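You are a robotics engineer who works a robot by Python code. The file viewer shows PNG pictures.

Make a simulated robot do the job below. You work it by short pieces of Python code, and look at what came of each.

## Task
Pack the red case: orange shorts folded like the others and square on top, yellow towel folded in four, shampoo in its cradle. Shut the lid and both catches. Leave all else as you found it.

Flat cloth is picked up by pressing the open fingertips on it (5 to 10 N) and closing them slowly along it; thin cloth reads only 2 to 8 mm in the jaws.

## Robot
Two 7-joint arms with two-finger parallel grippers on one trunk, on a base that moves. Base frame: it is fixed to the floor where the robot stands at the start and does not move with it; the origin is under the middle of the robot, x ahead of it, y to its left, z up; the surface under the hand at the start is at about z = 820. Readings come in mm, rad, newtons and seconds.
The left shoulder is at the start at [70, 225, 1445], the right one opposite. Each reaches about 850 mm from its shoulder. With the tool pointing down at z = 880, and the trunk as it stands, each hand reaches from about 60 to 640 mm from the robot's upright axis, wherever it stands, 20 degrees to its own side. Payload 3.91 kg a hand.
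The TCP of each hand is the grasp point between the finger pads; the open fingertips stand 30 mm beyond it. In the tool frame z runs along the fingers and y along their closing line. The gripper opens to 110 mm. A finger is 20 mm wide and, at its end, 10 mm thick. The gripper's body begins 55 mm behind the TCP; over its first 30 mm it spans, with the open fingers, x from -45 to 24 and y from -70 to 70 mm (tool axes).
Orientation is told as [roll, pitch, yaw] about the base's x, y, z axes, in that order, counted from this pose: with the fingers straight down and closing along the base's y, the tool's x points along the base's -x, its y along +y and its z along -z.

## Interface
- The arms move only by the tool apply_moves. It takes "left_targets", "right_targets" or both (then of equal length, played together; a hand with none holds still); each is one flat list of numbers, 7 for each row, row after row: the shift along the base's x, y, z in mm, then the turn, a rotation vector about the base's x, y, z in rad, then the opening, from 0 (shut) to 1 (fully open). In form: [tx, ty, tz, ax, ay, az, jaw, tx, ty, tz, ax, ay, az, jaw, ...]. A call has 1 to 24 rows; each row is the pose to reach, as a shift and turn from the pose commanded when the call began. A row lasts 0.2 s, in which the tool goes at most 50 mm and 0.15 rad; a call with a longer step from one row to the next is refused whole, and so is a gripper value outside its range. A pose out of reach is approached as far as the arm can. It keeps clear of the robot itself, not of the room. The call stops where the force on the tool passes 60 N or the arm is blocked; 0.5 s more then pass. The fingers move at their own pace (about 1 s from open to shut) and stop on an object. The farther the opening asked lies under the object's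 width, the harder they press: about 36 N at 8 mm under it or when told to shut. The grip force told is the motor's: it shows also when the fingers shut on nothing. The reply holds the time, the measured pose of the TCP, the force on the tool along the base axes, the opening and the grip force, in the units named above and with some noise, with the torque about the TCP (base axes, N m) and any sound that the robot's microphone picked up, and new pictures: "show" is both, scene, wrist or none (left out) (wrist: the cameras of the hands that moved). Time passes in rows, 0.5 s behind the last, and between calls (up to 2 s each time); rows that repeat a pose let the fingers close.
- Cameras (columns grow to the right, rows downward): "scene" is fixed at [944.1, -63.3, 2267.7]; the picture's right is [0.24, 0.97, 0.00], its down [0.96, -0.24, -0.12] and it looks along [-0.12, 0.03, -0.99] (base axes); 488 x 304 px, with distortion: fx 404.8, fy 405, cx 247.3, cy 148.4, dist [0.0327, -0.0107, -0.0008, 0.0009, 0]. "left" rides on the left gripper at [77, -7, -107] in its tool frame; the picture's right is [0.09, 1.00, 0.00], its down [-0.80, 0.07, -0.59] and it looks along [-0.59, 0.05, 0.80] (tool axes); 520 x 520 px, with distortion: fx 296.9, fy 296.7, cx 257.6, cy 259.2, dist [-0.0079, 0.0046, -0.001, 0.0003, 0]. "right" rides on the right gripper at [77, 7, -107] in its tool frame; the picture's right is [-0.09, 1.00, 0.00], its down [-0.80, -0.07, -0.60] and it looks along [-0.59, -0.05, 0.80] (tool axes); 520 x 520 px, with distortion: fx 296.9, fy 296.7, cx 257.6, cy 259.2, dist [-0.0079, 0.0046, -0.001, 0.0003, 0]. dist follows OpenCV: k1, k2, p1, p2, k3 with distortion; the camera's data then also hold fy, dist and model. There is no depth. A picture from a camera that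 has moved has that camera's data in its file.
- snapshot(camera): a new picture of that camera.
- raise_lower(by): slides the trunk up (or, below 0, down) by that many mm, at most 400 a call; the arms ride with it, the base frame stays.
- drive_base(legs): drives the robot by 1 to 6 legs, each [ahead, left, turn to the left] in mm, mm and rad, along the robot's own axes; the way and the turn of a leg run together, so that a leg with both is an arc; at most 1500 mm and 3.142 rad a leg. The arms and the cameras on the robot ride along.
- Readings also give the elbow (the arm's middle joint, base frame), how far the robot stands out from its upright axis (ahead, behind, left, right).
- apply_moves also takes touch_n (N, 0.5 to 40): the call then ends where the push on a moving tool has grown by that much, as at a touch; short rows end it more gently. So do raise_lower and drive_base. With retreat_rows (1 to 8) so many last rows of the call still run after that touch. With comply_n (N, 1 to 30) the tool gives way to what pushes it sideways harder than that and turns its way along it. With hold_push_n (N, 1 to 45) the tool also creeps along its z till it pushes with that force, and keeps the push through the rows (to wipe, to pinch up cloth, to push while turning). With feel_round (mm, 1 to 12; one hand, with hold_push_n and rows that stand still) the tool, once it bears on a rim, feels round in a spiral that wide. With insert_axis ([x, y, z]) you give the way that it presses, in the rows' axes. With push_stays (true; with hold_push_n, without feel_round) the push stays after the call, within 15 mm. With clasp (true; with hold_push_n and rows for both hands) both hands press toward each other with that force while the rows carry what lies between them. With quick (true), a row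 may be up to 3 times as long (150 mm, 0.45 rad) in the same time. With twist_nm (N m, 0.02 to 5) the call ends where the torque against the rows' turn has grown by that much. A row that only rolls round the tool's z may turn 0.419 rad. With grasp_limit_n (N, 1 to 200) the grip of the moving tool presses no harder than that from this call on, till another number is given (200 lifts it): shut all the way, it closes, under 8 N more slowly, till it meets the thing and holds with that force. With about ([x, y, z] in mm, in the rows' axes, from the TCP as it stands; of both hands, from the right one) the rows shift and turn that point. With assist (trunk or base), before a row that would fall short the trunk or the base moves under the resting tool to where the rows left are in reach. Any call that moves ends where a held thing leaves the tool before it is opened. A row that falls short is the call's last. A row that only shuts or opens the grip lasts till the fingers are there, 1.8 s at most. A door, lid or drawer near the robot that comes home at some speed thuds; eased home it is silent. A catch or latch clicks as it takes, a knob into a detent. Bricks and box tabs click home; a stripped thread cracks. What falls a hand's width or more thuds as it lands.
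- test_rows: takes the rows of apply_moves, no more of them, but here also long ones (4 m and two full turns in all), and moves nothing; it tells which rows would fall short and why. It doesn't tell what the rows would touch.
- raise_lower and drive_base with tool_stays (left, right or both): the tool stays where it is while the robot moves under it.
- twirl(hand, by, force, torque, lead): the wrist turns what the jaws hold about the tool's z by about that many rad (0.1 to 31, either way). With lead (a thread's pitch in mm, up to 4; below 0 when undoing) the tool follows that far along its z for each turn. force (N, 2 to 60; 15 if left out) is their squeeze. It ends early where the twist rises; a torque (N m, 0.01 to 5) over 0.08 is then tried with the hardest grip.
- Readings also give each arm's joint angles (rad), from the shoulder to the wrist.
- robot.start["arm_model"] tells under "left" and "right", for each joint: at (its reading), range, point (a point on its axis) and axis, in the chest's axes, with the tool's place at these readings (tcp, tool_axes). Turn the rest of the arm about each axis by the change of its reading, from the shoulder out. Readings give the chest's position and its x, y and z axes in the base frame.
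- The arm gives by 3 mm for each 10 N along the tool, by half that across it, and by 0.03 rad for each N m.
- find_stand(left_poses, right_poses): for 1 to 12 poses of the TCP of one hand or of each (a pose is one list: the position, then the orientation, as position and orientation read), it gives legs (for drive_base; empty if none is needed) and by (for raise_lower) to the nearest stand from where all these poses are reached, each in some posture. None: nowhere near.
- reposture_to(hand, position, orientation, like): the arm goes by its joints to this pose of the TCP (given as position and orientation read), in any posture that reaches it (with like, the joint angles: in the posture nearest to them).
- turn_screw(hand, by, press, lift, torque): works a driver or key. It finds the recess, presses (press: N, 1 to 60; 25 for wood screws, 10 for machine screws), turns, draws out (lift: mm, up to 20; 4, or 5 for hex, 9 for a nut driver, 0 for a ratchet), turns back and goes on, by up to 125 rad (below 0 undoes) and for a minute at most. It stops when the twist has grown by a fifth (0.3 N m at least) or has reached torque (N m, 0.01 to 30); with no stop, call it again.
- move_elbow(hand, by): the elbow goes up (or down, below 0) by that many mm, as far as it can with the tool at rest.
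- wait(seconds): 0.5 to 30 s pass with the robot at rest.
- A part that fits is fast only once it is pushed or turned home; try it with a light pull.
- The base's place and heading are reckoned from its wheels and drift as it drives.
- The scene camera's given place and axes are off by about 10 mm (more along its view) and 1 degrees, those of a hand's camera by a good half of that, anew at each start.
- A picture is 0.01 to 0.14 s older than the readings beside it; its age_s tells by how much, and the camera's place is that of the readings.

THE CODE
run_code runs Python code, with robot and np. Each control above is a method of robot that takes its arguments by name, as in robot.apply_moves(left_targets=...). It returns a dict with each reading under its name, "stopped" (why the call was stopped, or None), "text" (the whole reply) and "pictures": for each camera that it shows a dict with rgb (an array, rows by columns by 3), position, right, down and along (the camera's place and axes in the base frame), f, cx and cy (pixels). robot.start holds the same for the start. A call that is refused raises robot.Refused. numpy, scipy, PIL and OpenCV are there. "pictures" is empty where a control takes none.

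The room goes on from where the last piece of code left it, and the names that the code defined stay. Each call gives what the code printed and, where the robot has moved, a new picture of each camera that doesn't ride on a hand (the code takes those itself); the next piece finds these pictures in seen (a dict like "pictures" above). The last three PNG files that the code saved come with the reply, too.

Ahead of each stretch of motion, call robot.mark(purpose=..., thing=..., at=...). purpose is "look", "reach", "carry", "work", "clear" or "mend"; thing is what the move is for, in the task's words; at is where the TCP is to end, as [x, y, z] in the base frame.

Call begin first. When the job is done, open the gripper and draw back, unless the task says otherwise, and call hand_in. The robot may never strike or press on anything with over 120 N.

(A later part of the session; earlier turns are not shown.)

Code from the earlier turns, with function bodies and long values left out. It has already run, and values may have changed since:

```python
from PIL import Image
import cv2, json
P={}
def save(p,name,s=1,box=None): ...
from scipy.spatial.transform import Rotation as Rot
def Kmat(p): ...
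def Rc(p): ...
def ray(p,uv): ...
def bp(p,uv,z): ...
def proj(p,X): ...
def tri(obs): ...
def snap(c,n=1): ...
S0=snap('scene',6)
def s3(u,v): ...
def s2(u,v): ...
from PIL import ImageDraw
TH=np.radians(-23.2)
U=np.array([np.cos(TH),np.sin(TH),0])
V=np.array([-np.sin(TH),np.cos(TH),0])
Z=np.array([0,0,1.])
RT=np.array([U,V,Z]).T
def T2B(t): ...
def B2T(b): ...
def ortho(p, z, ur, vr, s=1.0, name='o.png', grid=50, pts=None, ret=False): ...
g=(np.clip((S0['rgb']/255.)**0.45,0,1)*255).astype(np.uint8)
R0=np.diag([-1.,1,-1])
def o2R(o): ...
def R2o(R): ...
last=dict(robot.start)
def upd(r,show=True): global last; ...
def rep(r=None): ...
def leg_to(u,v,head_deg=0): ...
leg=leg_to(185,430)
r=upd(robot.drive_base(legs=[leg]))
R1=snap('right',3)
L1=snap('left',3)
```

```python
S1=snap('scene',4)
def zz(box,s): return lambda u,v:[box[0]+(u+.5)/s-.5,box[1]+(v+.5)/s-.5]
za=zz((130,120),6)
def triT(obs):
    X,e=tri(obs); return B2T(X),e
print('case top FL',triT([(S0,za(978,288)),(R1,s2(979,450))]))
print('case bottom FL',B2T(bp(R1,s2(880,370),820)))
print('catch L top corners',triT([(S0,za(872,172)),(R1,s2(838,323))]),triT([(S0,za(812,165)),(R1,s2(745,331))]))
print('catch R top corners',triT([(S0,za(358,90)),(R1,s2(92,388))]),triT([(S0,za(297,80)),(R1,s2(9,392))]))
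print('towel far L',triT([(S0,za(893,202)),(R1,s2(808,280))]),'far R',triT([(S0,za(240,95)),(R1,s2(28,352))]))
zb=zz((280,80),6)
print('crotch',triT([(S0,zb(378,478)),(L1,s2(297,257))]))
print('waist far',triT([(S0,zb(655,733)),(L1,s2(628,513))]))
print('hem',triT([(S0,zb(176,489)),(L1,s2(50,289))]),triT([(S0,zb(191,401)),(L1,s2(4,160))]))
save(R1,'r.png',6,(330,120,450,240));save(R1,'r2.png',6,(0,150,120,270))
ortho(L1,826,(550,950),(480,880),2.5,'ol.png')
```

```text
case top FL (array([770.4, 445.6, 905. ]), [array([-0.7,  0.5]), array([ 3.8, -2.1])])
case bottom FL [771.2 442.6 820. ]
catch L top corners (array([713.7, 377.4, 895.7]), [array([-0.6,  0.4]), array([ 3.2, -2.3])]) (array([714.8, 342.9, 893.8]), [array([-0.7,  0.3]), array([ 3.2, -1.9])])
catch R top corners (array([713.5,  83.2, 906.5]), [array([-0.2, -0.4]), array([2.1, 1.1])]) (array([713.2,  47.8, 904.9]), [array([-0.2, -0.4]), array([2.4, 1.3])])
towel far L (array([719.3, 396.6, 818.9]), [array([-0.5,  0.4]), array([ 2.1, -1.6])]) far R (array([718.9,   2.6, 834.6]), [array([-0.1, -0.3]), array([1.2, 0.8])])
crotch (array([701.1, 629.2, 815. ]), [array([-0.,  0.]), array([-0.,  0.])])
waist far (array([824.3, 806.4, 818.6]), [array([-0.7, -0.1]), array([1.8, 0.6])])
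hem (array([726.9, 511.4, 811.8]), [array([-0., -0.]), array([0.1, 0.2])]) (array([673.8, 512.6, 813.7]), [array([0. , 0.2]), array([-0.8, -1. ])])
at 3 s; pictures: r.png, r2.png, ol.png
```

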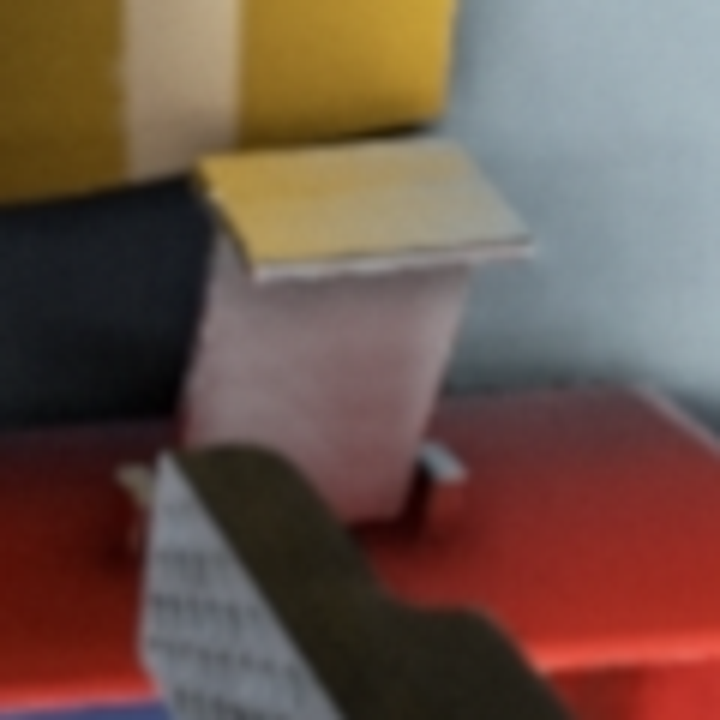

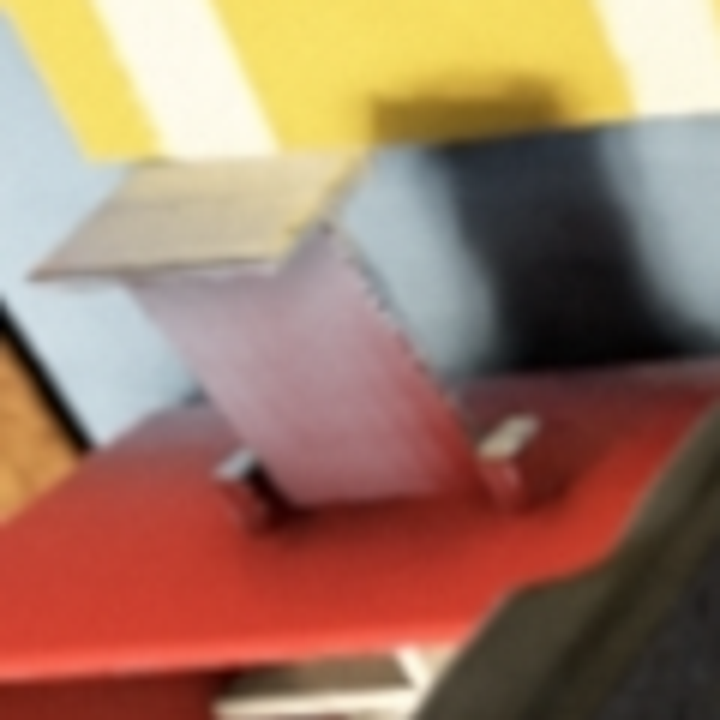

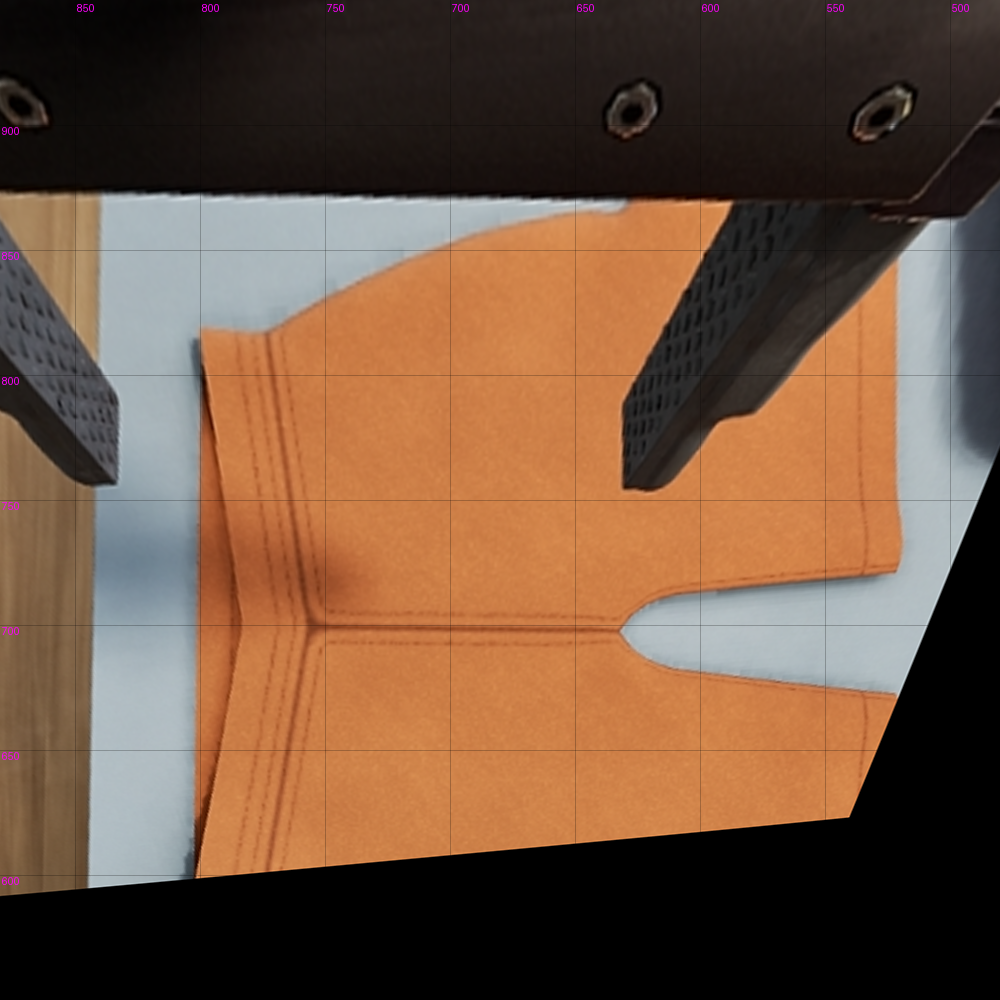

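```python
from scipy.optimize import least_squares
AM=robot.start['arm_model']
def fk(h,q):
    m=AM[h];R=np.eye(3);t=np.zeros(3);pts=[]
    for i in range(7):
        p=np.array(m['point'][i]);a=np.array(m['axis'][i]);a=a/np.linalg.norm(a)
        pts.append(R@p+t)
        Ri=Rot.from_rotvec(a*(q[i]-m['at'][i])).as_matrix()
        t=t+R@(p-Ri@p);R=R@Ri
    return R@np.array(m['tcp'])+t,R@np.array(m['tool_axes']).T,np.array(pts)
def Rz(d): return Rot.from_euler('z',d,degrees=True).as_matrix()
def TR(yaw=0,tu=0,tv=0):
    # tool orientation in the table frame: yaw, then fingers tilted toward +u by tu and toward +v by tv (deg)
    return Rot.from_rotvec(np.radians([tv,-tu,0])).as_matrix()@Rz(yaw)@R0
def ik(h,pT,R,base,cz,q0=None,head=0):
    m=AM[h];lo,hi=np.array(m['range']).T
    q0=np.array(q0 if q0 is not None else last[h+'_joint angles'])
    p=Rz(-head)@(np.array(pT)-np.array([base[0]+7,base[1]+5,cz]));R=Rz(-head)@R
    def f(q):
        a,b,_=fk(h,q);mid=(q-(lo+hi)/2)/((hi-lo)/2)
        return np.r_[a-p,Rot.from_matrix(b@R.T).as_rotvec()*300,(q-q0)*0.5,mid**5*1.5]
    s=least_squares(f,np.clip(q0,lo+.03,hi-.03),bounds=(lo+.02,hi-.02))
    e=f(s.x);pts=fk(h,s.x)[2]@Rz(head).T+np.array([base[0]+7,base[1]+5,cz])
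    return s.x,np.linalg.norm(e[:3]),np.linalg.norm(e[3:6])/300,pts
def chk(h,poses,base,cz,head=0,q=None):
    for p,R in poses:
        q,ep,er,pts=ik(h,p,R,base,cz,q,head)
        print(h[0],p,'err %.1f %.3f'%(ep,er),np.round(q,2).tolist(),'elbow',pts[3].round())
for cz in (1250,1310):
    print(cz)
    chk('right',[([870,430,1040],TR(-90)),([885,522,845],TR(-90)),([700,522,1020],TR(-90,15)),([520,522,850],TR(-90,35)),([800,330,890],TR(90,25))],(255,600),cz)
    chk('left',[([810,790,845],TR(-90)),([700,790,950],TR(-90,15)),([595,790,850],TR(-90,35)),([640,790,845],TR(0)),([640,460,860],TR(0,0,30)),([610,610,850],TR(0)),([800,330,890],TR(90,25))],(255,600),cz)
```

```text
1250
r [870, 430, 1040] err 33.4 0.070 [0.8, -0.07, -0.06, 1.25, 0.0, -1.99, 1.66] elbow [ 556.  401. 1058.]
r [885, 522, 845] err 0.0 0.000 [0.72, -0.16, -0.18, 0.87, -0.07, -1.61, 1.88] elbow [ 536.  431. 1041.]
r [700, 522, 1020] err 19.3 0.073 [0.17, 0.04, -0.44, 2.15, 0.0, -1.99, 2.01] elbow [397. 376. 958.]
r [520, 522, 850] err 4.3 0.017 [1.18, 0.45, -2.55, 2.31, 1.0, -1.59, 2.98] elbow [ 576.  260. 1132.]
r [800, 330, 890] err 0.0 0.000 [1.56, 1.0, -1.96, 1.76, -0.85, -0.37, 0.68] elbow [ 505.  137. 1242.]
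l [810, 790, 845] err 0.0 0.000 [0.43, -0.11, 0.16, 1.33, -0.76, -1.81, -0.93] elbow [470. 800. 988.]
l [700, 790, 950] err 0.0 0.000 [-0.02, -0.01, -0.1, 2.17, -0.1, -1.9, -1.39] elbow [343. 826. 950.]
l [595, 790, 850] err 0.0 0.000 [-0.6, 0.63, -0.47, 2.35, 0.47, -1.03, -1.24] elbow [ 202.  999. 1036.]
l [640, 790, 845] err 0.0 0.000 [-0.14, 0.17, -0.29, 2.03, 0.42, -1.87, -0.1] elbow [305. 875. 954.]
l [640, 460, 860] err 21.5 0.075 [0.52, -0.38, -1.11, 1.02, 0.12, -1.99, 0.93] elbow [ 470.  701. 1020.]
l [610, 610, 850] err 0.0 0.000 [-0.01, 0.05, -0.71, 1.91, 0.13, -1.88, 0.59] elbow [341. 832. 950.]
l [800, 330, 890] err 44.8 0.103 [0.77, -0.38, -1.04, 0.92, -0.34, -1.3, 2.98] elbow [ 524.  702. 1063.]
1310
r [870, 430, 1040] err 4.4 0.010 [0.71, -0.06, -0.07, 1.28, 0.0, -1.99, 1.66] elbow [ 537.  399. 1096.]
r [885, 522, 845] err 0.0 0.000 [0.76, -0.15, -0.19, 0.64, -0.15, -1.41, 1.96] elbow [ 546.  429. 1111.]
r [700, 522, 1020] err 0.0 0.000 [0.14, 0.09, -0.49, 2.09, 0.07, -1.94, 2.0] elbow [ 388.  362. 1017.]
r [520, 522, 850] err 1.1 0.004 [1.04, 0.43, -2.55, 2.12, 1.02, -1.48, 2.98] elbow [ 557.  264. 1155.]
r [800, 330, 890] err 0.0 0.000 [1.42, 0.94, -1.97, 1.66, -0.7, -0.4, 0.6] elbow [ 515.  148. 1274.]
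l [810, 790, 845] err 0.0 0.000 [0.48, 0.02, 0.05, 1.09, -1.04, -1.57, -0.58] elbow [ 484.  837. 1055.]
l [700, 790, 950] err 0.0 0.000 [-0.1, -0.06, -0.01, 2.07, -0.38, -1.73, -1.21] elbow [ 317.  812. 1011.]
l [595, 790, 850] err 0.0 0.000 [-0.6, 0.54, -0.46, 2.17, 0.4, -0.87, -1.23] elbow [ 193.  976. 1084.]
l [640, 790, 845] err 0.0 0.000 [-0.15, 0.14, -0.32, 1.87, 0.65, -1.71, -0.3] elbow [ 301.  865. 1013.]
l [640, 460, 860] err 17.6 0.035 [0.49, -0.38, -1.13, 0.94, 0.13, -1.93, 0.94] elbow [ 462.  701. 1075.]
l [610, 610, 850] err 0.0 0.000 [-0.05, 0.06, -0.69, 1.78, 0.12, -1.71, 0.58] elbow [ 329.  833. 1010.]
l [800, 330, 890] err 49.9 0.103 [0.75, -0.38, -1.11, 0.81, -0.28, -1.17, 2.98] elbow [ 518.  701. 1118.]
at 3 s; pictures: none, as the robot has not moved
```

```python
def arc(h,u0,u1,v,yaw,tilt,n=6):
    c=(u0+u1)/2;r=(u0-u1)/2
    return [([round(c+r*np.cos(a)),v,round(848+0.85*r*np.sin(a))],TR(yaw,tilt*a/np.pi)) for a in np.linspace(0,np.pi,n)]
for base,cz in (((225,660),1320),):
  for yaw in (-90,0,90):
    print(yaw)
    chk('right',arc('right',885,520,522,yaw,35),base,cz)
    chk('left',arc('left',810,595,790,yaw,35),base,cz)
```

```text
-90
r [885, 522, 848] err 0.0 0.000 [0.94, -0.11, -0.08, 0.32, 0.0, -1.27, 1.71] elbow [ 550.  475. 1163.]
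r [850, 522, 939] err 0.0 0.000 [0.57, -0.07, -0.15, 1.19, 0.03, -1.64, 1.71] elbow [ 474.  464. 1079.]
r [759, 522, 996] err 0.0 0.000 [0.27, 0.03, -0.27, 1.79, 0.16, -1.8, 1.69] elbow [ 395.  436. 1036.]
r [646, 522, 996] err 0.0 0.000 [-0.1, 0.26, -0.42, 2.24, 0.23, -1.72, 1.83] elbow [ 287.  369. 1028.]
r [555, 522, 939] err 0.0 0.000 [-0.15, 0.77, -0.97, 2.36, 0.87, -1.34, 1.86] elbow [ 274.  243. 1094.]
r [520, 522, 848] err 0.0 0.000 [-0.31, 0.75, -1.06, 2.13, 0.88, -0.89, 1.96] elbow [ 237.  247. 1097.]
l [810, 790, 848] err 0.0 0.000 [0.67, 0.02, -0.21, 0.81, -0.99, -1.39, -0.44] elbow [ 499.  892. 1098.]
l [789, 790, 902] err 0.0 0.000 [0.44, -0.06, -0.04, 1.28, -0.93, -1.62, -0.58] elbow [ 442.  871. 1058.]
l [736, 790, 935] err 0.0 0.000 [0.16, -0.05, -0.12, 1.73, -0.63, -1.67, -0.83] elbow [ 364.  873. 1028.]
l [669, 790, 935] err 0.0 0.000 [-0.09, 0.14, -0.25, 2.02, -0.55, -1.55, -0.73] elbow [ 290.  926. 1022.]
l [616, 790, 902] err 0.0 0.000 [-0.1, 0.64, -0.66, 2.14, -0.22, -1.3, -0.47] elbow [ 289. 1059. 1072.]
l [595, 790, 848] err 0.0 0.000 [0.05, 0.77, -1.16, 2.02, 0.55, -1.07, -0.79] elbow [ 316. 1085. 1093.]
0
r [885, 522, 848] err 0.0 0.000 [0.95, -0.1, -0.11, 0.31, -0.1, -1.27, 0.24] elbow [ 552.  471. 1164.]
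r [850, 522, 939] err 0.0 0.000 [0.57, -0.07, -0.11, 1.18, -0.19, -1.64, 0.32] elbow [ 476.  462. 1080.]
r [759, 522, 996] err 0.0 0.000 [0.26, 0.0, -0.23, 1.79, 0.03, -1.8, 0.2] elbow [ 393.  443. 1036.]
r [646, 522, 996] err 0.0 0.000 [-0.12, 0.22, -0.36, 2.24, 0.09, -1.71, 0.33] elbow [ 281.  382. 1026.]
r [555, 522, 939] err 0.0 0.000 [-0.18, 0.8, -0.92, 2.37, 0.71, -1.34, 0.44] elbow [ 271.  236. 1100.]
r [520, 522, 848] err 0.0 0.000 [-0.26, 0.78, -1.11, 2.13, 0.9, -0.91, 0.42] elbow [ 248.  242. 1099.]
l [810, 790, 848] err 0.0 0.000 [0.59, -0.02, -0.14, 0.92, -0.73, -1.48, 0.86] elbow [ 480.  880. 1083.]
l [789, 790, 902] err 0.0 0.000 [0.41, -0.06, -0.06, 1.32, -0.79, -1.63, 0.87] elbow [ 435.  870. 1054.]
l [736, 790, 935] err 0.0 0.000 [0.15, -0.03, -0.14, 1.74, -0.53, -1.66, 0.67] elbow [ 361.  876. 1027.]
l [669, 790, 935] err 0.0 0.000 [-0.1, 0.15, -0.27, 2.03, -0.46, -1.55, 0.78] elbow [ 288.  930. 1023.]
l [616, 790, 902] err 0.0 0.000 [-0.12, 0.63, -0.65, 2.14, -0.15, -1.3, 1.02] elbow [ 284. 1056. 1070.]
l [595, 790, 848] err 0.0 0.000 [0.01, 0.75, -1.12, 2.02, 0.56, -1.06, 0.73] elbow [ 308. 1080. 1089.]
90
r [885, 522, 848] err 0.1 0.000 [0.96, -0.09, -0.12, 0.29, -0.17, -1.26, -1.27] elbow [ 554.  468. 1167.]
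r [850, 522, 939] err 0.0 0.000 [0.58, -0.07, -0.09, 1.17, -0.3, -1.64, -1.16] elbow [ 477.  461. 1081.]
r [759, 522, 996] err 0.0 0.000 [0.25, -0.01, -0.21, 1.79, -0.02, -1.8, -1.34] elbow [ 392.  446. 1035.]
r [646, 522, 996] err 0.0 0.000 [-0.13, 0.2, -0.35, 2.24, 0.05, -1.71, -1.22] elbow [ 279.  386. 1025.]
r [555, 522, 939] err 0.0 0.000 [-0.18, 0.8, -0.91, 2.37, 0.66, -1.34, -1.09] elbow [ 270.  235. 1102.]
r [520, 522, 848] err 0.0 0.000 [-0.26, 0.78, -1.11, 2.13, 0.9, -0.91, -1.15] elbow [ 248.  242. 1099.]
l [810, 790, 848] err 0.0 0.000 [0.5, -0.09, -0.17, 1.03, -0.01, -1.54, 1.77] elbow [ 457.  858. 1068.]
l [789, 790, 902] err 0.0 0.000 [0.35, -0.05, -0.23, 1.4, 0.07, -1.63, 1.74] elbow [ 417.  870. 1046.]
l [736, 790, 935] err 0.0 0.000 [0.15, 0.05, -0.34, 1.76, 0.19, -1.65, 1.73] elbow [ 360.  898. 1027.]
l [669, 790, 935] err 0.0 0.000 [-0.08, 0.24, -0.48, 2.04, 0.32, -1.54, 1.79] elbow [ 293.  950. 1026.]
l [616, 790, 902] err 0.0 0.000 [-0.23, 0.43, -0.68, 2.13, 0.59, -1.28, 1.77] elbow [ 250. 1004. 1046.]
l [595, 790, 848] err 0.0 0.000 [-0.33, 0.47, -0.74, 2.02, 0.63, -0.95, 1.82] elbow [ 222. 1012. 1056.]
at 3 s; pictures: none, as the robot has not moved
```

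```python
from scipy.interpolate import CubicSpline, PchipInterpolator
from scipy.spatial.transform import Slerp
JAW={'left':1.0,'right':1.0}
def pose(h): return B2T(last[h+'_position']),RT.T@o2R(last[h+'_orientation'])
def mkrows(paths,step=40,rstep=0.13,ease=True,n=None,start=None):
    # paths: hand -> list of (posT,R,jaw); the same number of points for each hand
    D={}
    for h,w in paths.items():
        p0,Rr=(start or {}).get(h) or pose(h)
        D[h]=(np.array([p0]+[x[0] for x in w],float),Rot.from_matrix([Rr]+[x[1] for x in w]),np.array([JAW[h]]+[x[2] for x in w],float))
    seg=np.max([np.maximum(np.linalg.norm(np.diff(P_,axis=0),axis=1)/step,(R_[1:]*R_[:-1].inv()).magnitude()/rstep) for P_,R_,J in D.values()],0)+1e-3
    t=np.r_[0,np.cumsum(seg)]
    N=n or max(1,int(np.ceil(t[-1]+(1.5 if ease and t[-1]>2 else 0))))
    while True:
        w=np.ones(N)
        if ease and N>=4: w[0]=.5;w[-1]=.4;w[-2]=.8
        s=np.clip(np.cumsum(w)/w.sum()*t[-1],0,t[-1]);out={};ok=True
        for h,(P_,R_,J) in D.items():
            pp=PchipInterpolator(t,P_)(s);rr=Slerp(t,R_)(s);jj=np.interp(s,t,J)
            d=T2B(pp-P_[0]);rv=T2B((rr*R_[0].inv()).as_rotvec())
            ra=Rot.concatenate([R_[0],rr])
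            if np.linalg.norm(np.diff(np.r_[[[0,0,0]],d],axis=0),axis=1).max()>49 or (ra[1:]*ra[:-1].inv()).magnitude().max()>0.147: ok=False
            out[h]=np.c_[d,rv,jj]
        if ok: return out
        N+=1
def rebase(rows,k):
    r=rows[k:].copy();b=rows[k-1]
    r[:,:3]-=b[:3];r[:,3:6]=(Rot.from_rotvec(r[:,3:6])*Rot.from_rotvec(b[3:6]).inv()).as_rotvec();return r
def run(rows,show=True,**kw):
    N=len(next(iter(rows.values())))
    k=0
    while k<N:
        m=min(24,N-k) if N-k<=24 else min(24,(N-k+1)//2)
        a={h+'_targets':(rebase(r,k) if k else r)[:m].ravel().tolist() for h,r in rows.items()}
        r=upd(robot.apply_moves(**a,**kw),False)
        for h in rows: JAW[h]=float(rows[h][k+m-1,6])
        k+=m
        if r['stopped']: break
    if show: print('rows',N); rep(r)
    return r
def test(rows):
    N=len(next(iter(rows.values())));idx=np.unique(np.linspace(0,N-1,min(N,24)).round().astype(int))
    r=robot.test_rows(**{h+'_targets':x[idx].ravel().tolist() for h,x in rows.items()})
    print('test(%d rows):'%N,r['text'] if isinstance(r,dict) else r)
def go(paths,step=40,rstep=0.13,ease=True,n=None,start=None,**kw): return run(mkrows(paths,step,rstep,ease,n,start),**kw)
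def mark(p,t,at): robot.mark(purpose=p,thing=t,at=T2B(at).round(1).tolist())
def rel(h,*ds,jaw=None):
    # rows of plain shifts in the table frame
    return np.array([np.r_[T2B(d[:3]),0,0,0,(d[3] if len(d)>3 else JAW[h] if jaw is None else jaw)] for d in ds])
mark('reach','orange shorts',[884,522,920])
upd(robot.drive_base(legs=[leg_to(228,642)]))
rows=mkrows({'right':[([865,445,1090],TR(-90),.6)],'left':[([800,810,1050],TR(-90),.6)]})
test(rows)
```

```text
t=5.0 stopped=None
 left T[745.6 929.5 992.4] z[-0.0, -0.0, -1.0] y[-0.0, 1.0, -0.0] F[-0.1  2.2  0.7] open 110.1 grip 0.0 q[0.32, 0.0, 0.36, 1.37, -0.85, -1.72, 0.5]
 right T[ 746.8  452.5 1020.1] z[-0.0, -0.0, -1.0] y[-0.0, 1.0, -0.0] F[-0.1 -0.8  0.1] open 110.1 grip 0.1 q[0.26, -0.1, 0.09, 1.5, -0.57, -1.79, 0.5]
 base T[227.3 635.4] head -0.1 chest z 1445
test(14 rows): left hand would fall short: row 2, 3, 4, 5, 6, 7, 8, 9, 10, 11, 12, 13, 14 (row 2: the arm would meet the robot's body; short by 11.0 mm and 0.122 rad; another posture of the arm reaches the last pose; with assist the robot looks for a place from which the rows are in reach)
at 5 s; pictures: scene
```

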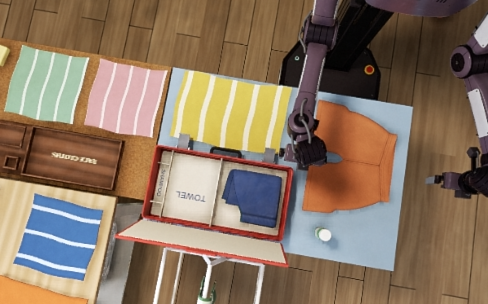

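```python
for yl,zl in ((90,1050),(90,1000),(-90,960)):
    rows=mkrows({'right':[([865,445,1090],TR(-90),.6)],'left':[([800,810,zl],TR(yl),.6)]})
    print(yl,zl);test(rows)
L2=snap('left',2);R2=snap('right',3)
save(L2,'l.png',2);save(R2,'r.png',2)
```

```text
90 1050
test(14 rows): every row is in reach
90 1000
test(14 rows): every row is in reach
-90 960
test(14 rows): every row is in reach
at 5 s; pictures: scene, l.png, r.png
```

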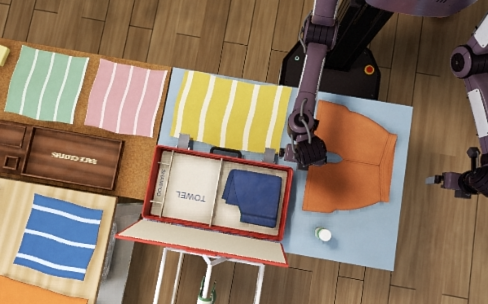

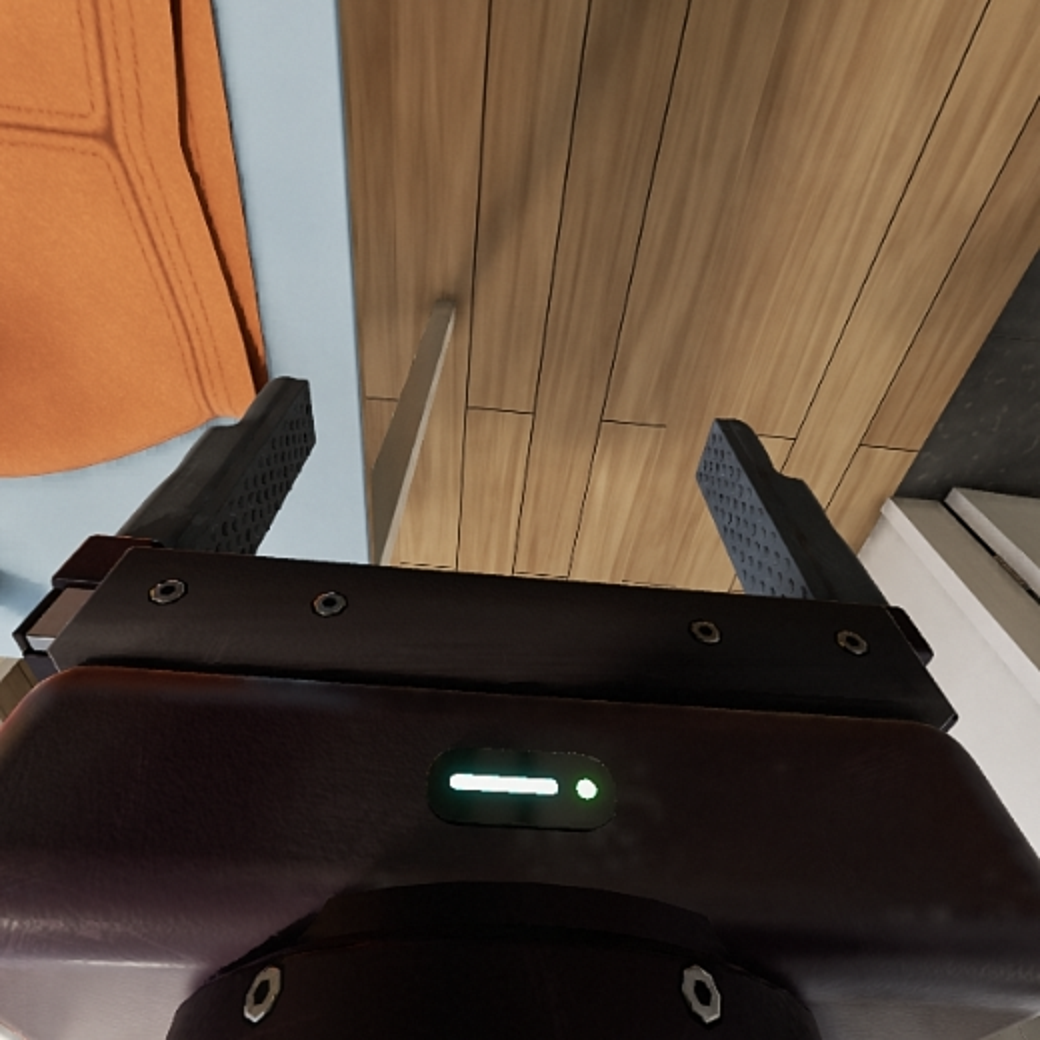

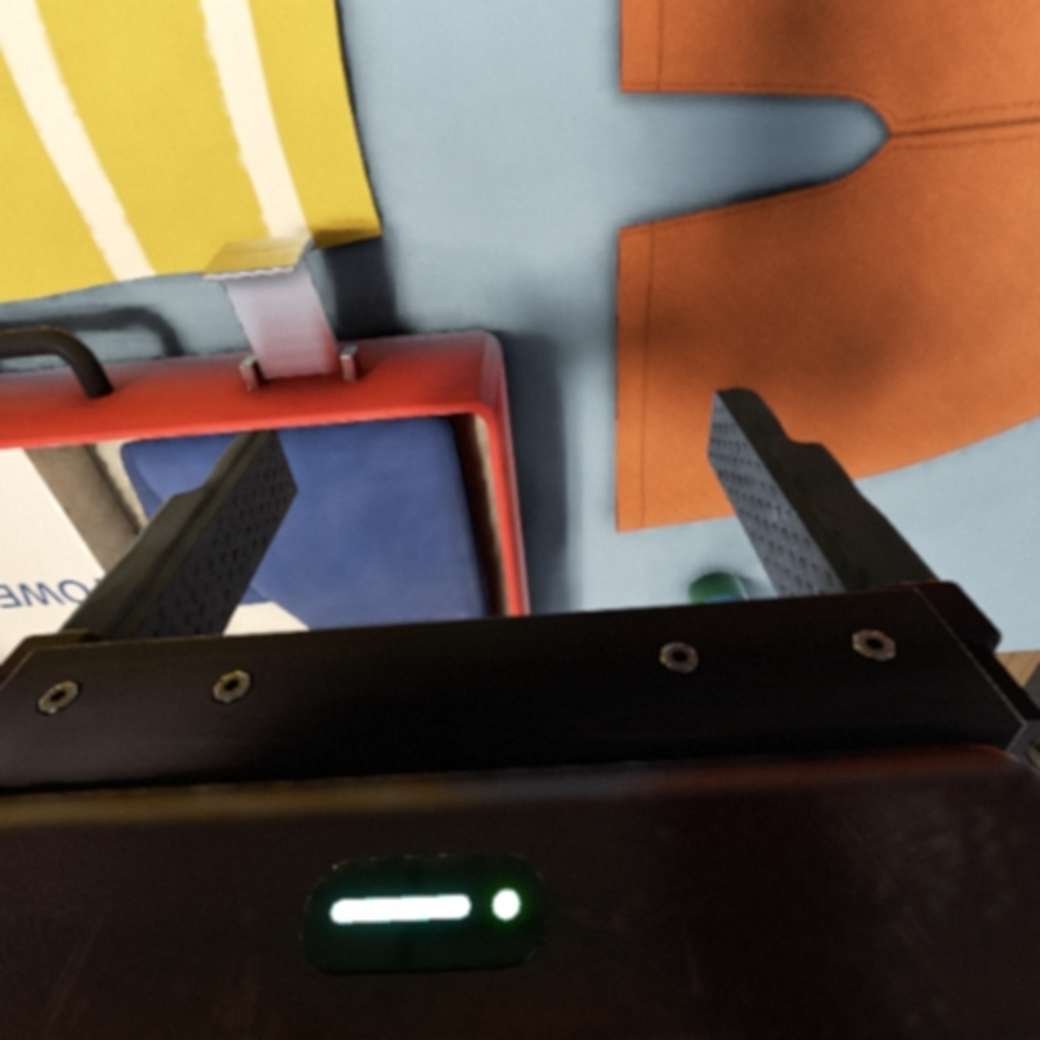

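```python
def longrows(h,poses,dz=0,db=(0,0)):
    p0,Rr=pose(h)
    return np.array([np.r_[T2B(np.array(p)+[-db[0],-db[1],dz]-p0),T2B(Rot.from_matrix(R@Rr.T).as_rotvec()),.4] for p,R in poses])
pr=[([865,445,1090-140],TR(-90)),([884,524,920],TR(-90))]+arc('right',885,520,524,-90,35,9)
pl=[([800,810,1050-140],TR(90)),([808,790,910],TR(90))]+arc('left',810,595,790,90,35,9)
test({'right':longrows('right',pr,140),'left':longrows('left',pl,140)})
```

```text
test(11 rows): every row is in reach
at 5 s; pictures: scene
```

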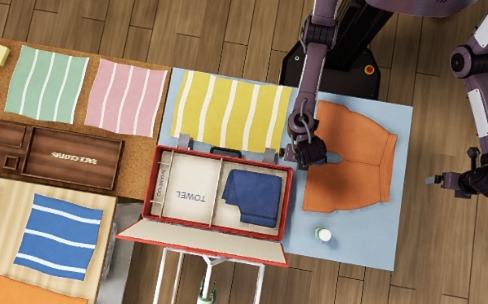

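```python
mark('reach','orange shorts',[870,445,1080])
go({'right':[([870,445,1080],TR(-90),.7)],'left':[([800,805,1050],TR(90),.6)]})
R3=snap('right',4);L3=snap('left',2)
save(R3,'r.png',2);save(L3,'l.png',2)
ortho(R3,850,(750,1030),(180,640),3,'or.png')
```

```text
rows 14
t=9.0 stopped=None
 left T[ 798.8  803.8 1051.7] z[-0.0, 0.0, -1.0] y[-1.0, 0.0, 0.0] F[-0.3  2.   0.3] open 65.9 grip 0.1 q[0.44, -0.04, -0.11, 1.37, 0.01, -1.8, 1.67]
 right T[ 868.7  444.  1079.9] z[-0.0, -0.0, -1.0] y[1.0, 0.0, -0.0] F[ 1.  -0.2 -0.4] open 77.1 grip 0.1 q[0.71, -0.04, -0.1, 1.04, 0.21, -1.75, 1.46]
 base T[227.3 635.3] head -0.1 chest z 1445
  > left joints allow a turn about the tool's z of: [1.571, -2.443]
  > right joints allow a turn about the tool's z of: [2.793, -1.745]
at 9 s; pictures: scene, r.png, l.png, or.png
```

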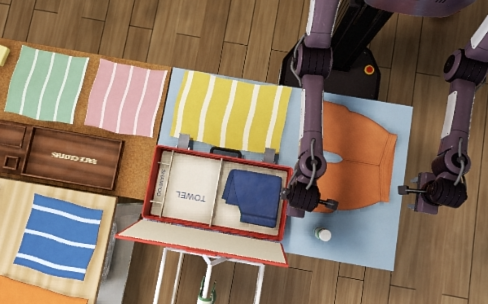

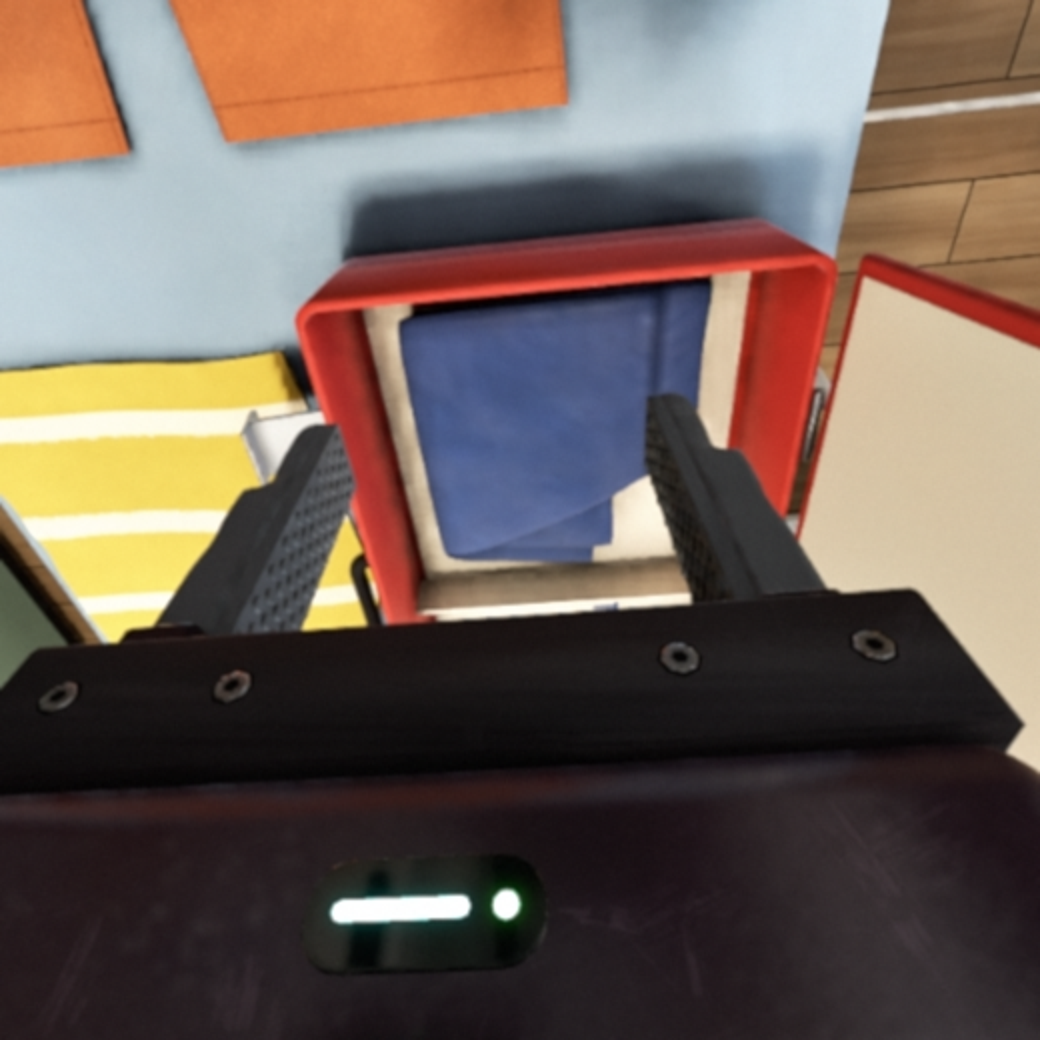

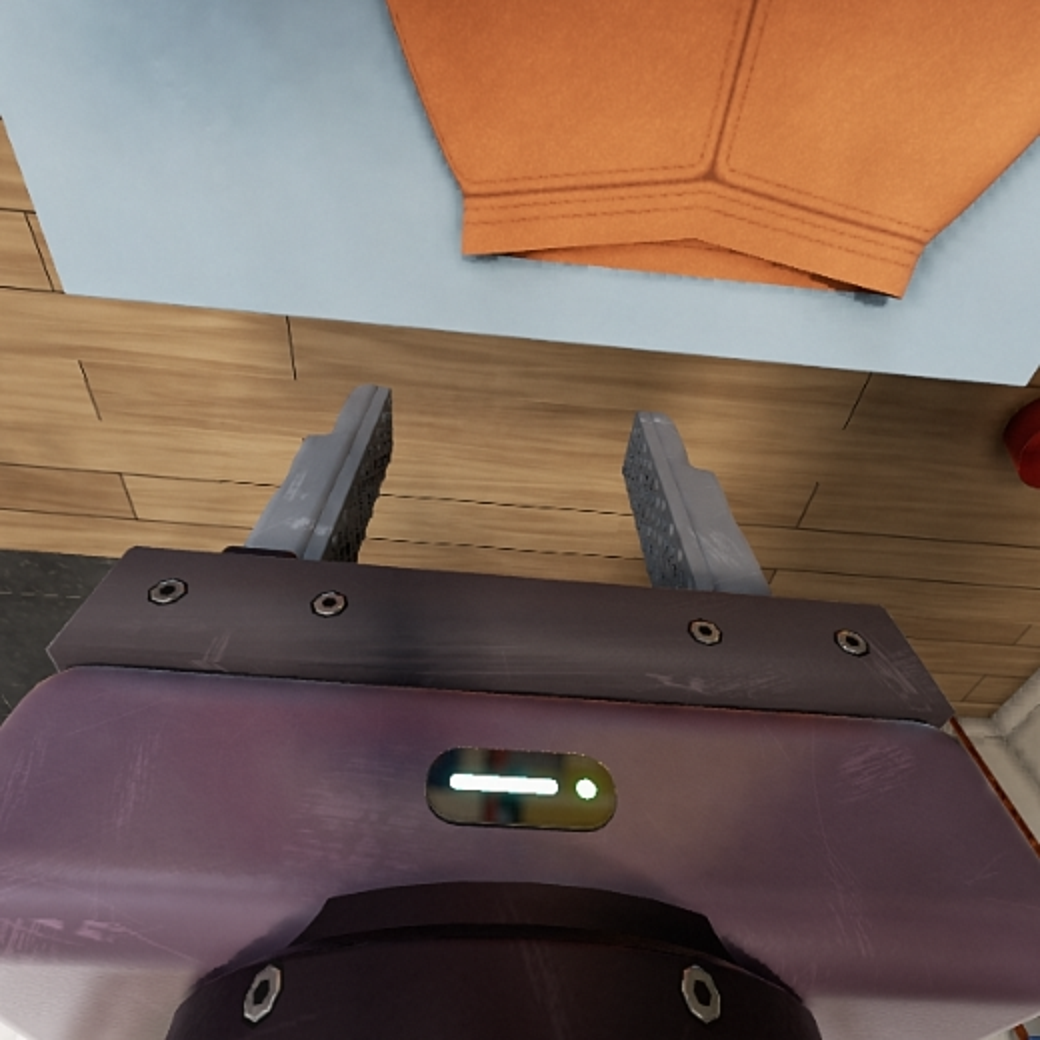

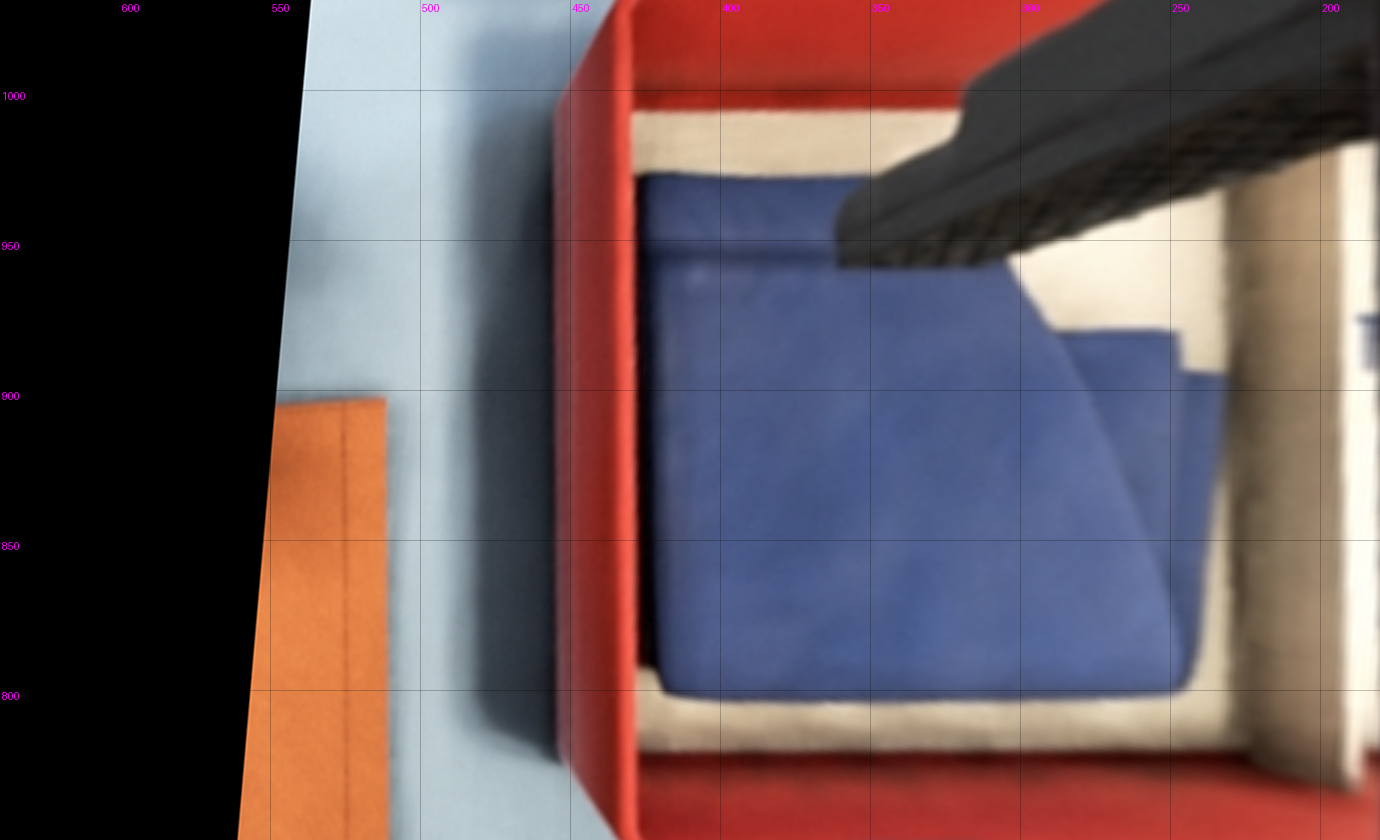

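```python
print('hem far',triT([(R2,s2(617,532)),(R3,s2(569,104))]),B2T(bp(S0,zb(133,781),818)))
print('hem inner far',triT([(R2,s2(619,228)),(R3,s2(226,142))]))
print('hem inner near',triT([(R2,s2(622,93)),(R3,s2(131,152))]))
print('crotch',triT([(R2,s2(889,136)),(L1,s2(297,257))]))
print('waist far',triT([(L3,s2(462,255)),(L1,s2(628,513))]),'V',triT([(L3,s2(712,176)),(L1,s2(581,288)),(L2,s2(112,138))]))
print('waist near',B2T(bp(L3,s2(901,298),818)),'far',B2T(bp(L3,s2(462,255),818)))
print('stack near-left',triT([(R2,s2(452,418)),(R3,s2(402,322))]),triT([(S0,za(910,345)),(R3,s2(402,322))]))
print('stack far-left',triT([(S0,za(872,645)),(R3,s2(711,282))]))
print('stack hem1',triT([(S0,za(573,500)),(R3,s2(612,544))]),'hem2',triT([(S0,za(552,470)),(R3,s2(592,561))]))
print('case FL',triT([(R2,s2(494,404)),(R3,s2(297,312))]),'BL',triT([(S0,za(912,724)),(R3,s2(836,262))]))
print('catch L',triT([(R2,s2(294,268)),(R1,s2(838,323))]),triT([(R2,s2(204,275)),(R1,s2(745,331))]), 'lip bottom',triT([(R2,s2(309,233)),(R1,s2(806,286))]))
print('shampoo base near',B2T(bp(R2,s2(716,572),816)),B2T(bp(R2,s2(689,595),816)))
print('towel corner',triT([(R2,s2(381,236)),(R3,s2(283,352))]),triT([(R2,s2(381,236)),(R1,s2(808,280))]))
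```

```text
hem far (array([900.3, 507.2, 830.7]), [array([ 2.9, -0.8]), array([1.1, 4.4])]) [902.7 510.5 818. ]
hem inner far (array([725.7, 506. , 828.5]), [array([ 4.5, -1.7]), array([2.7, 4.5])])
hem inner near (array([675.2, 506.2, 828.5]), [array([ 4.9, -2.2]), array([3.1, 4.2])])
crotch (array([703.1, 626.4, 806.6]), [array([-0. ,  0.1]), array([-0. , -0.1])])
waist far (array([828.1, 806.4, 812.3]), [array([-0. , -0.4]), array([0.3, 0.1])]) V (array([702.9, 758.7, 810.1]), [array([-0.7,  0.2]), array([ 0.5, -1.1]), array([-0.9,  0.5])])
waist near [582.2 806.9 818. ] far [827.7 805.4 818. ]
stack near-left (array([802. , 417.7, 854.7]), [array([ 1.8, -0.7]), array([0.6, 1.7])]) (array([802.2, 419.1, 853.7]), [array([ 0.1, -0.2]), array([0.7, 0.2])])
stack far-left (array([975.5, 423.8, 842.3]), [array([-0.1, -0.3]), array([ 0.9, -0.6])])
stack hem1 (array([922.3, 240. , 841.7]), [array([-0. , -0.2]), array([ 0.5, -0.1])]) hem2 (array([907.3, 225.1, 842.3]), [array([ 0. , -0.2]), array([ 0.4, -0.1])])
case FL (array([768.5, 444.4, 913.7]), [array([ 2.4, -0.9]), array([1. , 2.2])]) BL (array([1010.2,  446.7,  908.1]), [array([-0.2, -0.3]), array([ 1.1, -0.9])])
catch L (array([715.7, 374.4, 897.6]), [array([-0.1, -1.5]), array([-0.4,  1.4])]) (array([716. , 339.8, 896.1]), [array([-0.1, -0.9]), array([-0.2,  0.9])]) lip bottom (array([709.8, 373. , 867. ]), [array([-0. , -1.2]), array([-0.3,  1.1])])
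shampoo base near [954.  574.8 816. ] [974.6 558.1 816. ]
towel corner (array([719.6, 396.7, 830.7]), [array([ 3.6, -1.3]), array([1.1, 2.9])]) (array([720.2, 392.1, 824.9]), [array([-0. , -1.5]), array([-0.4,  1.4])])
at 9 s; pictures: none, as the robot has not moved
```

```python
Rp0=P['right'];Lp0=P['left']
views={'S':('scene',S0,None),'R0':('right',Rp0,0),'L0':('left',Lp0,0),'R1':('right',R1,1),'L1':('left',L1,1),'R2':('right',R2,2),'L2':('left',L2,2),'R3':('right',R3,2),'L3':('left',L3,2)}
OBS={
'hemfar':[('R2',s2(617,532)),('R3',s2(569,104)),('S',zb(133,781))],
'hemif':[('R2',s2(619,228)),('R3',s2(226,142)),('S',zb(176,489)),('L1',s2(50,289))],
'hemin':[('R2',s2(622,93)),('R3',s2(131,152)),('S',zb(191,401)),('L1',s2(4,160))],
'hemnear':[('S',zb(235,118)),('L0',s2(466,525)),('R1',s2(1038,273))],
'crotch':[('R2',s2(889,136)),('L1',s2(297,257)),('S',zb(378,478))],
'wfar':[('L3',s2(462,255)),('L1',s2(628,513)),('S',zb(655,733))],
'wnear':[('L3',s2(901,298)),('S',zb(706,327))],
'V':[('L3',s2(712,176)),('L1',s2(581,288)),('L2',s2(112,138)),('S',zb(598,514))],
'V2':[('L3',s2(697,238)),('L1',s2(641,296)),('L2',s2(181,139))],
'tabFL':[('L3',s2(1024,385)),('S',zb(798,160))],
'tabBL':[('L3',s2(63,293)),('S',zb(682,1146))],
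'tabFR':[('R0',s2(400,19))],
'catchL1':[('R2',s2(294,268)),('R1',s2(838,323)),('S',za(872,172))],
'catchL2':[('R2',s2(204,275)),('R1',s2(745,331)),('S',za(812,165))],
'catchLb':[('R2',s2(309,233)),('R1',s2(806,286))],
'catchR1':[('S',za(358,90)),('R1',s2(92,388))],
'catchR2':[('S',za(297,80)),('R1',s2(9,392))],
'towFL':[('R2',s2(381,236)),('R3',s2(283,352)),('R1',s2(808,280)),('S',za(893,202))],
'towFR':[('S',za(240,95)),('R1',s2(28,352)),('R0',s2(380,533))],
'st1':[('S',za(573,500)),('R3',s2(612,544))],
'st2':[('S',za(552,470)),('R3',s2(592,561)),('R1',s2(497,610))],
'st3':[('S',za(872,645)),('R3',s2(711,282))],
'caseFL':[('R2',s2(494,404)),('R3',s2(297,312)),('S',za(978,288)),('R1',s2(979,450))],
'caseBL':[('S',za(912,724)),('R3',s2(836,262))],
}
OBS.pop('tabFR')
names=list(OBS)
def corr(p,d,off=None):
    q=dict(p);R=Rc(p);R2_=Rot.from_rotvec(d[:3]).as_matrix()@R
    pos=np.array(p['position'])+d[3:6]@R
    if off is not None: pos=pos+np.r_[off[:2],0]
    q['right'],q['down'],q['along']=R2_;q['position']=pos;return q
X0=np.array([tri([(views[v][1],uv) for v,uv in OBS[n]])[0] for n in names])
flat=['hemfar','hemif','hemin','hemnear','crotch','wfar','wnear','V','V2']
def unpack(x): return {'scene':x[:6],'right':x[6:12],'left':x[12:18]},{0:x[18:20],1:x[20:22],2:np.zeros(2),None:None},x[22:].reshape(-1,3)
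def res(x):
    C,O,X=unpack(x);vs={k:corr(p,C[c],O[s]) for k,(c,p,s) in views.items()};r=[]
    for n,Xi in zip(names,X):
        for v,uv in OBS[n]: r+=list((proj(vs[v],Xi)-uv)/(0.4 if v=='S' else 0.8))
    zf=np.array([X[names.index(n),2] for n in flat]);r+=list((zf-zf.mean())/1.5)
    r+=[(X[names.index(n),2]-zf.mean()+4)/2 for n in('tabFL','tabBL')]
    r+=list(C['scene'][:3]/0.012)+list(C['scene'][3:]/10)
    for c in('left','right'): r+=list(C[c][:3]/0.008)+list(C[c][3:]/4)
    r+=list(O[0]/5)+list(O[1]/3)
    return np.array(r)
sol=least_squares(res,np.r_[np.zeros(22),X0.ravel()],loss='soft_l1',x_scale='jac')
CAL,OFF,XX=unpack(sol.x)
print(np.sqrt(np.mean(sol.fun**2)),{k:(np.degrees(v[:3]).round(2).tolist(),v[3:]) for k,v in CAL.items()},OFF)
for n,x in zip(names,XX): print(n,B2T(x))
# fingertips as a check
for h,p,op,uvs in(('right',R3,77.1,[(333,426),(648,397)]),('left',L3,65.9,[(391,388),(640,412)])):
    pB=np.array(last[h+'_position']);RB=o2R(last[h+'_orientation'])
    for y,uv in zip((-op/2,op/2),uvs):
        X=pB+RB@np.array([10,y,30]);print(h,'seen',s2(*uv),'raw',proj(p,X),'fit',proj(corr(p,CAL[h]),X))
```

```text
15.9963144116474 {'scene': ([0.13, 0.1, 0.06], array([ 0.5, -0.1, -1.9])), 'right': ([-0.15, -0.74, -0.6], array([ 0.5, -0.2,  1.7])), 'left': ([1.77, 0.19, 0.83], array([ 2.7, -5. , -9.5]))} {0: array([-3.4, -9.1]), 1: array([ 0.2, -0.4]), 2: array([0., 0.]), None: None}
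hemfar [906.6 509.9 822.2]
hemif [729.2 509.3 818.4]
hemin [676.9 509.5 817.5]
hemnear [734.8 533.3 797. ]
crotch [702.9 627.3 817.1]
wfar [828.3 808.  819.7]
wnear [580.3 806.8 819.3]
V [703.5 758.6 816.4]
V2 [702.6 787.1 817.4]
tabFL [470.3 853.  811.6]
tabBL [1060.1  853.6  812.4]
catchL1 [716.4 379.1 896.7]
catchL2 [716.9 344.5 894. ]
catchLb [710.6 378.2 865.9]
catchR1 [716.1  80.  894.3]
catchR2 [715.3  44.  892.7]
towFL [721.7 398.  821.7]
towFR [722.   -1.3 820.1]
st1 [927.4 238.9 840.1]
st2 [912.2 224.7 840.6]
st3 [979.9 423.3 844.7]
caseFL [772.1 445.8 907.7]
caseBL [1013.7  445.9  910.6]
right seen [166.25, 212.75] raw [181.4 213.6] fit [175. 215.]
right seen [323.75, 198.25] raw [333.4 201.4] fit [328.5 201.4]
left seen [195.25, 193.75] raw [194.5 200.5] fit [194.5 203.2]
left seen [319.75, 205.75] raw [324.7 211.2] fit [317.6 214.8]
at 9 s; pictures: none, as the robot has not moved
```

```python
OBS['hemnear']=OBS['hemnear'][:2]
X0=np.array([tri([(views[v][1],uv) for v,uv in OBS[n]])[0] for n in names])
sol=least_squares(res,np.r_[np.zeros(22),X0.ravel()],loss='soft_l1',x_scale='jac')
CAL,OFF,XX=unpack(sol.x)
print(np.sqrt(np.mean(sol.fun**2)),{k:(np.degrees(v[:3]).round(2).tolist(),v[3:]) for k,v in CAL.items()},OFF)
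for n,x in zip(names,XX): print(n,B2T(x))
for h,p,op,uvs in(('right',R3,77.1,[(333,426),(648,397)]),('left',L3,65.9,[(391,388),(640,412)])):
    pB=np.array(last[h+'_position']);RB=o2R(last[h+'_orientation'])
    for y,uv in zip((-op/2,op/2),uvs):
        X=pB+RB@np.array([10,y,30]);print(h,'seen',s2(*uv),'raw',proj(p,X),'fit',proj(corr(p,CAL[h]),X))
save(R3,'r.png',6,(130,180,370,300));save(L3,'l.png',6,(130,180,370,300))
```

```text
0.6107624283118139 {'scene': ([0.02, 0.09, -0.03], array([0.8, 2.3, 3.3])), 'right': ([0.06, -0.36, -0.58], array([ 2.5, -2.5,  3.5])), 'left': ([0.22, -0.06, 0.64], array([ 0.4,  2.7, -5.7]))} {0: array([-2.2, -5.1]), 1: array([ 0.2, -0.1]), 2: array([0., 0.]), None: None}
hemfar [906.5 509.4 818.6]
hemif [729.5 509.2 817.2]
hemin [677.4 509.4 817.4]
hemnear [500.3 511.2 816.3]
crotch [703.7 626.5 815.8]
wfar [828.6 807.3 817.1]
wnear [579.9 806.3 817.7]
V [704.  757.9 816.4]
V2 [703.1 786.4 817.2]
tabFL [472.  851.5 812.1]
tabBL [1058.6  851.4  812.6]
catchL1 [716.5 379.4 894. ]
catchL2 [716.8 344.8 891.7]
catchLb [710.8 378.4 863.2]
catchR1 [715.3  81.2 893.5]
catchR2 [714.4  45.3 892.2]
towFL [721.8 397.9 820. ]
towFR [720.2   1.8 822. ]
st1 [926.2 239.2 839.2]
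st2 [911.1 224.8 839.8]
st3 [978.9 423.1 843.9]
caseFL [772.2 445.8 905. ]
caseBL [1012.8  445.6  909.4]
right seen [166.25, 212.75] raw [181.4 213.6] fit [172.1 217.9]
right seen [323.75, 198.25] raw [333.4 201.4] fit [327.5 204.1]
left seen [195.25, 193.75] raw [194.5 200.5] fit [196.4 195.7]
left seen [319.75, 205.75] raw [324.7 211.2] fit [321.9 207.5]
at 9 s; pictures: r.png, l.png
```

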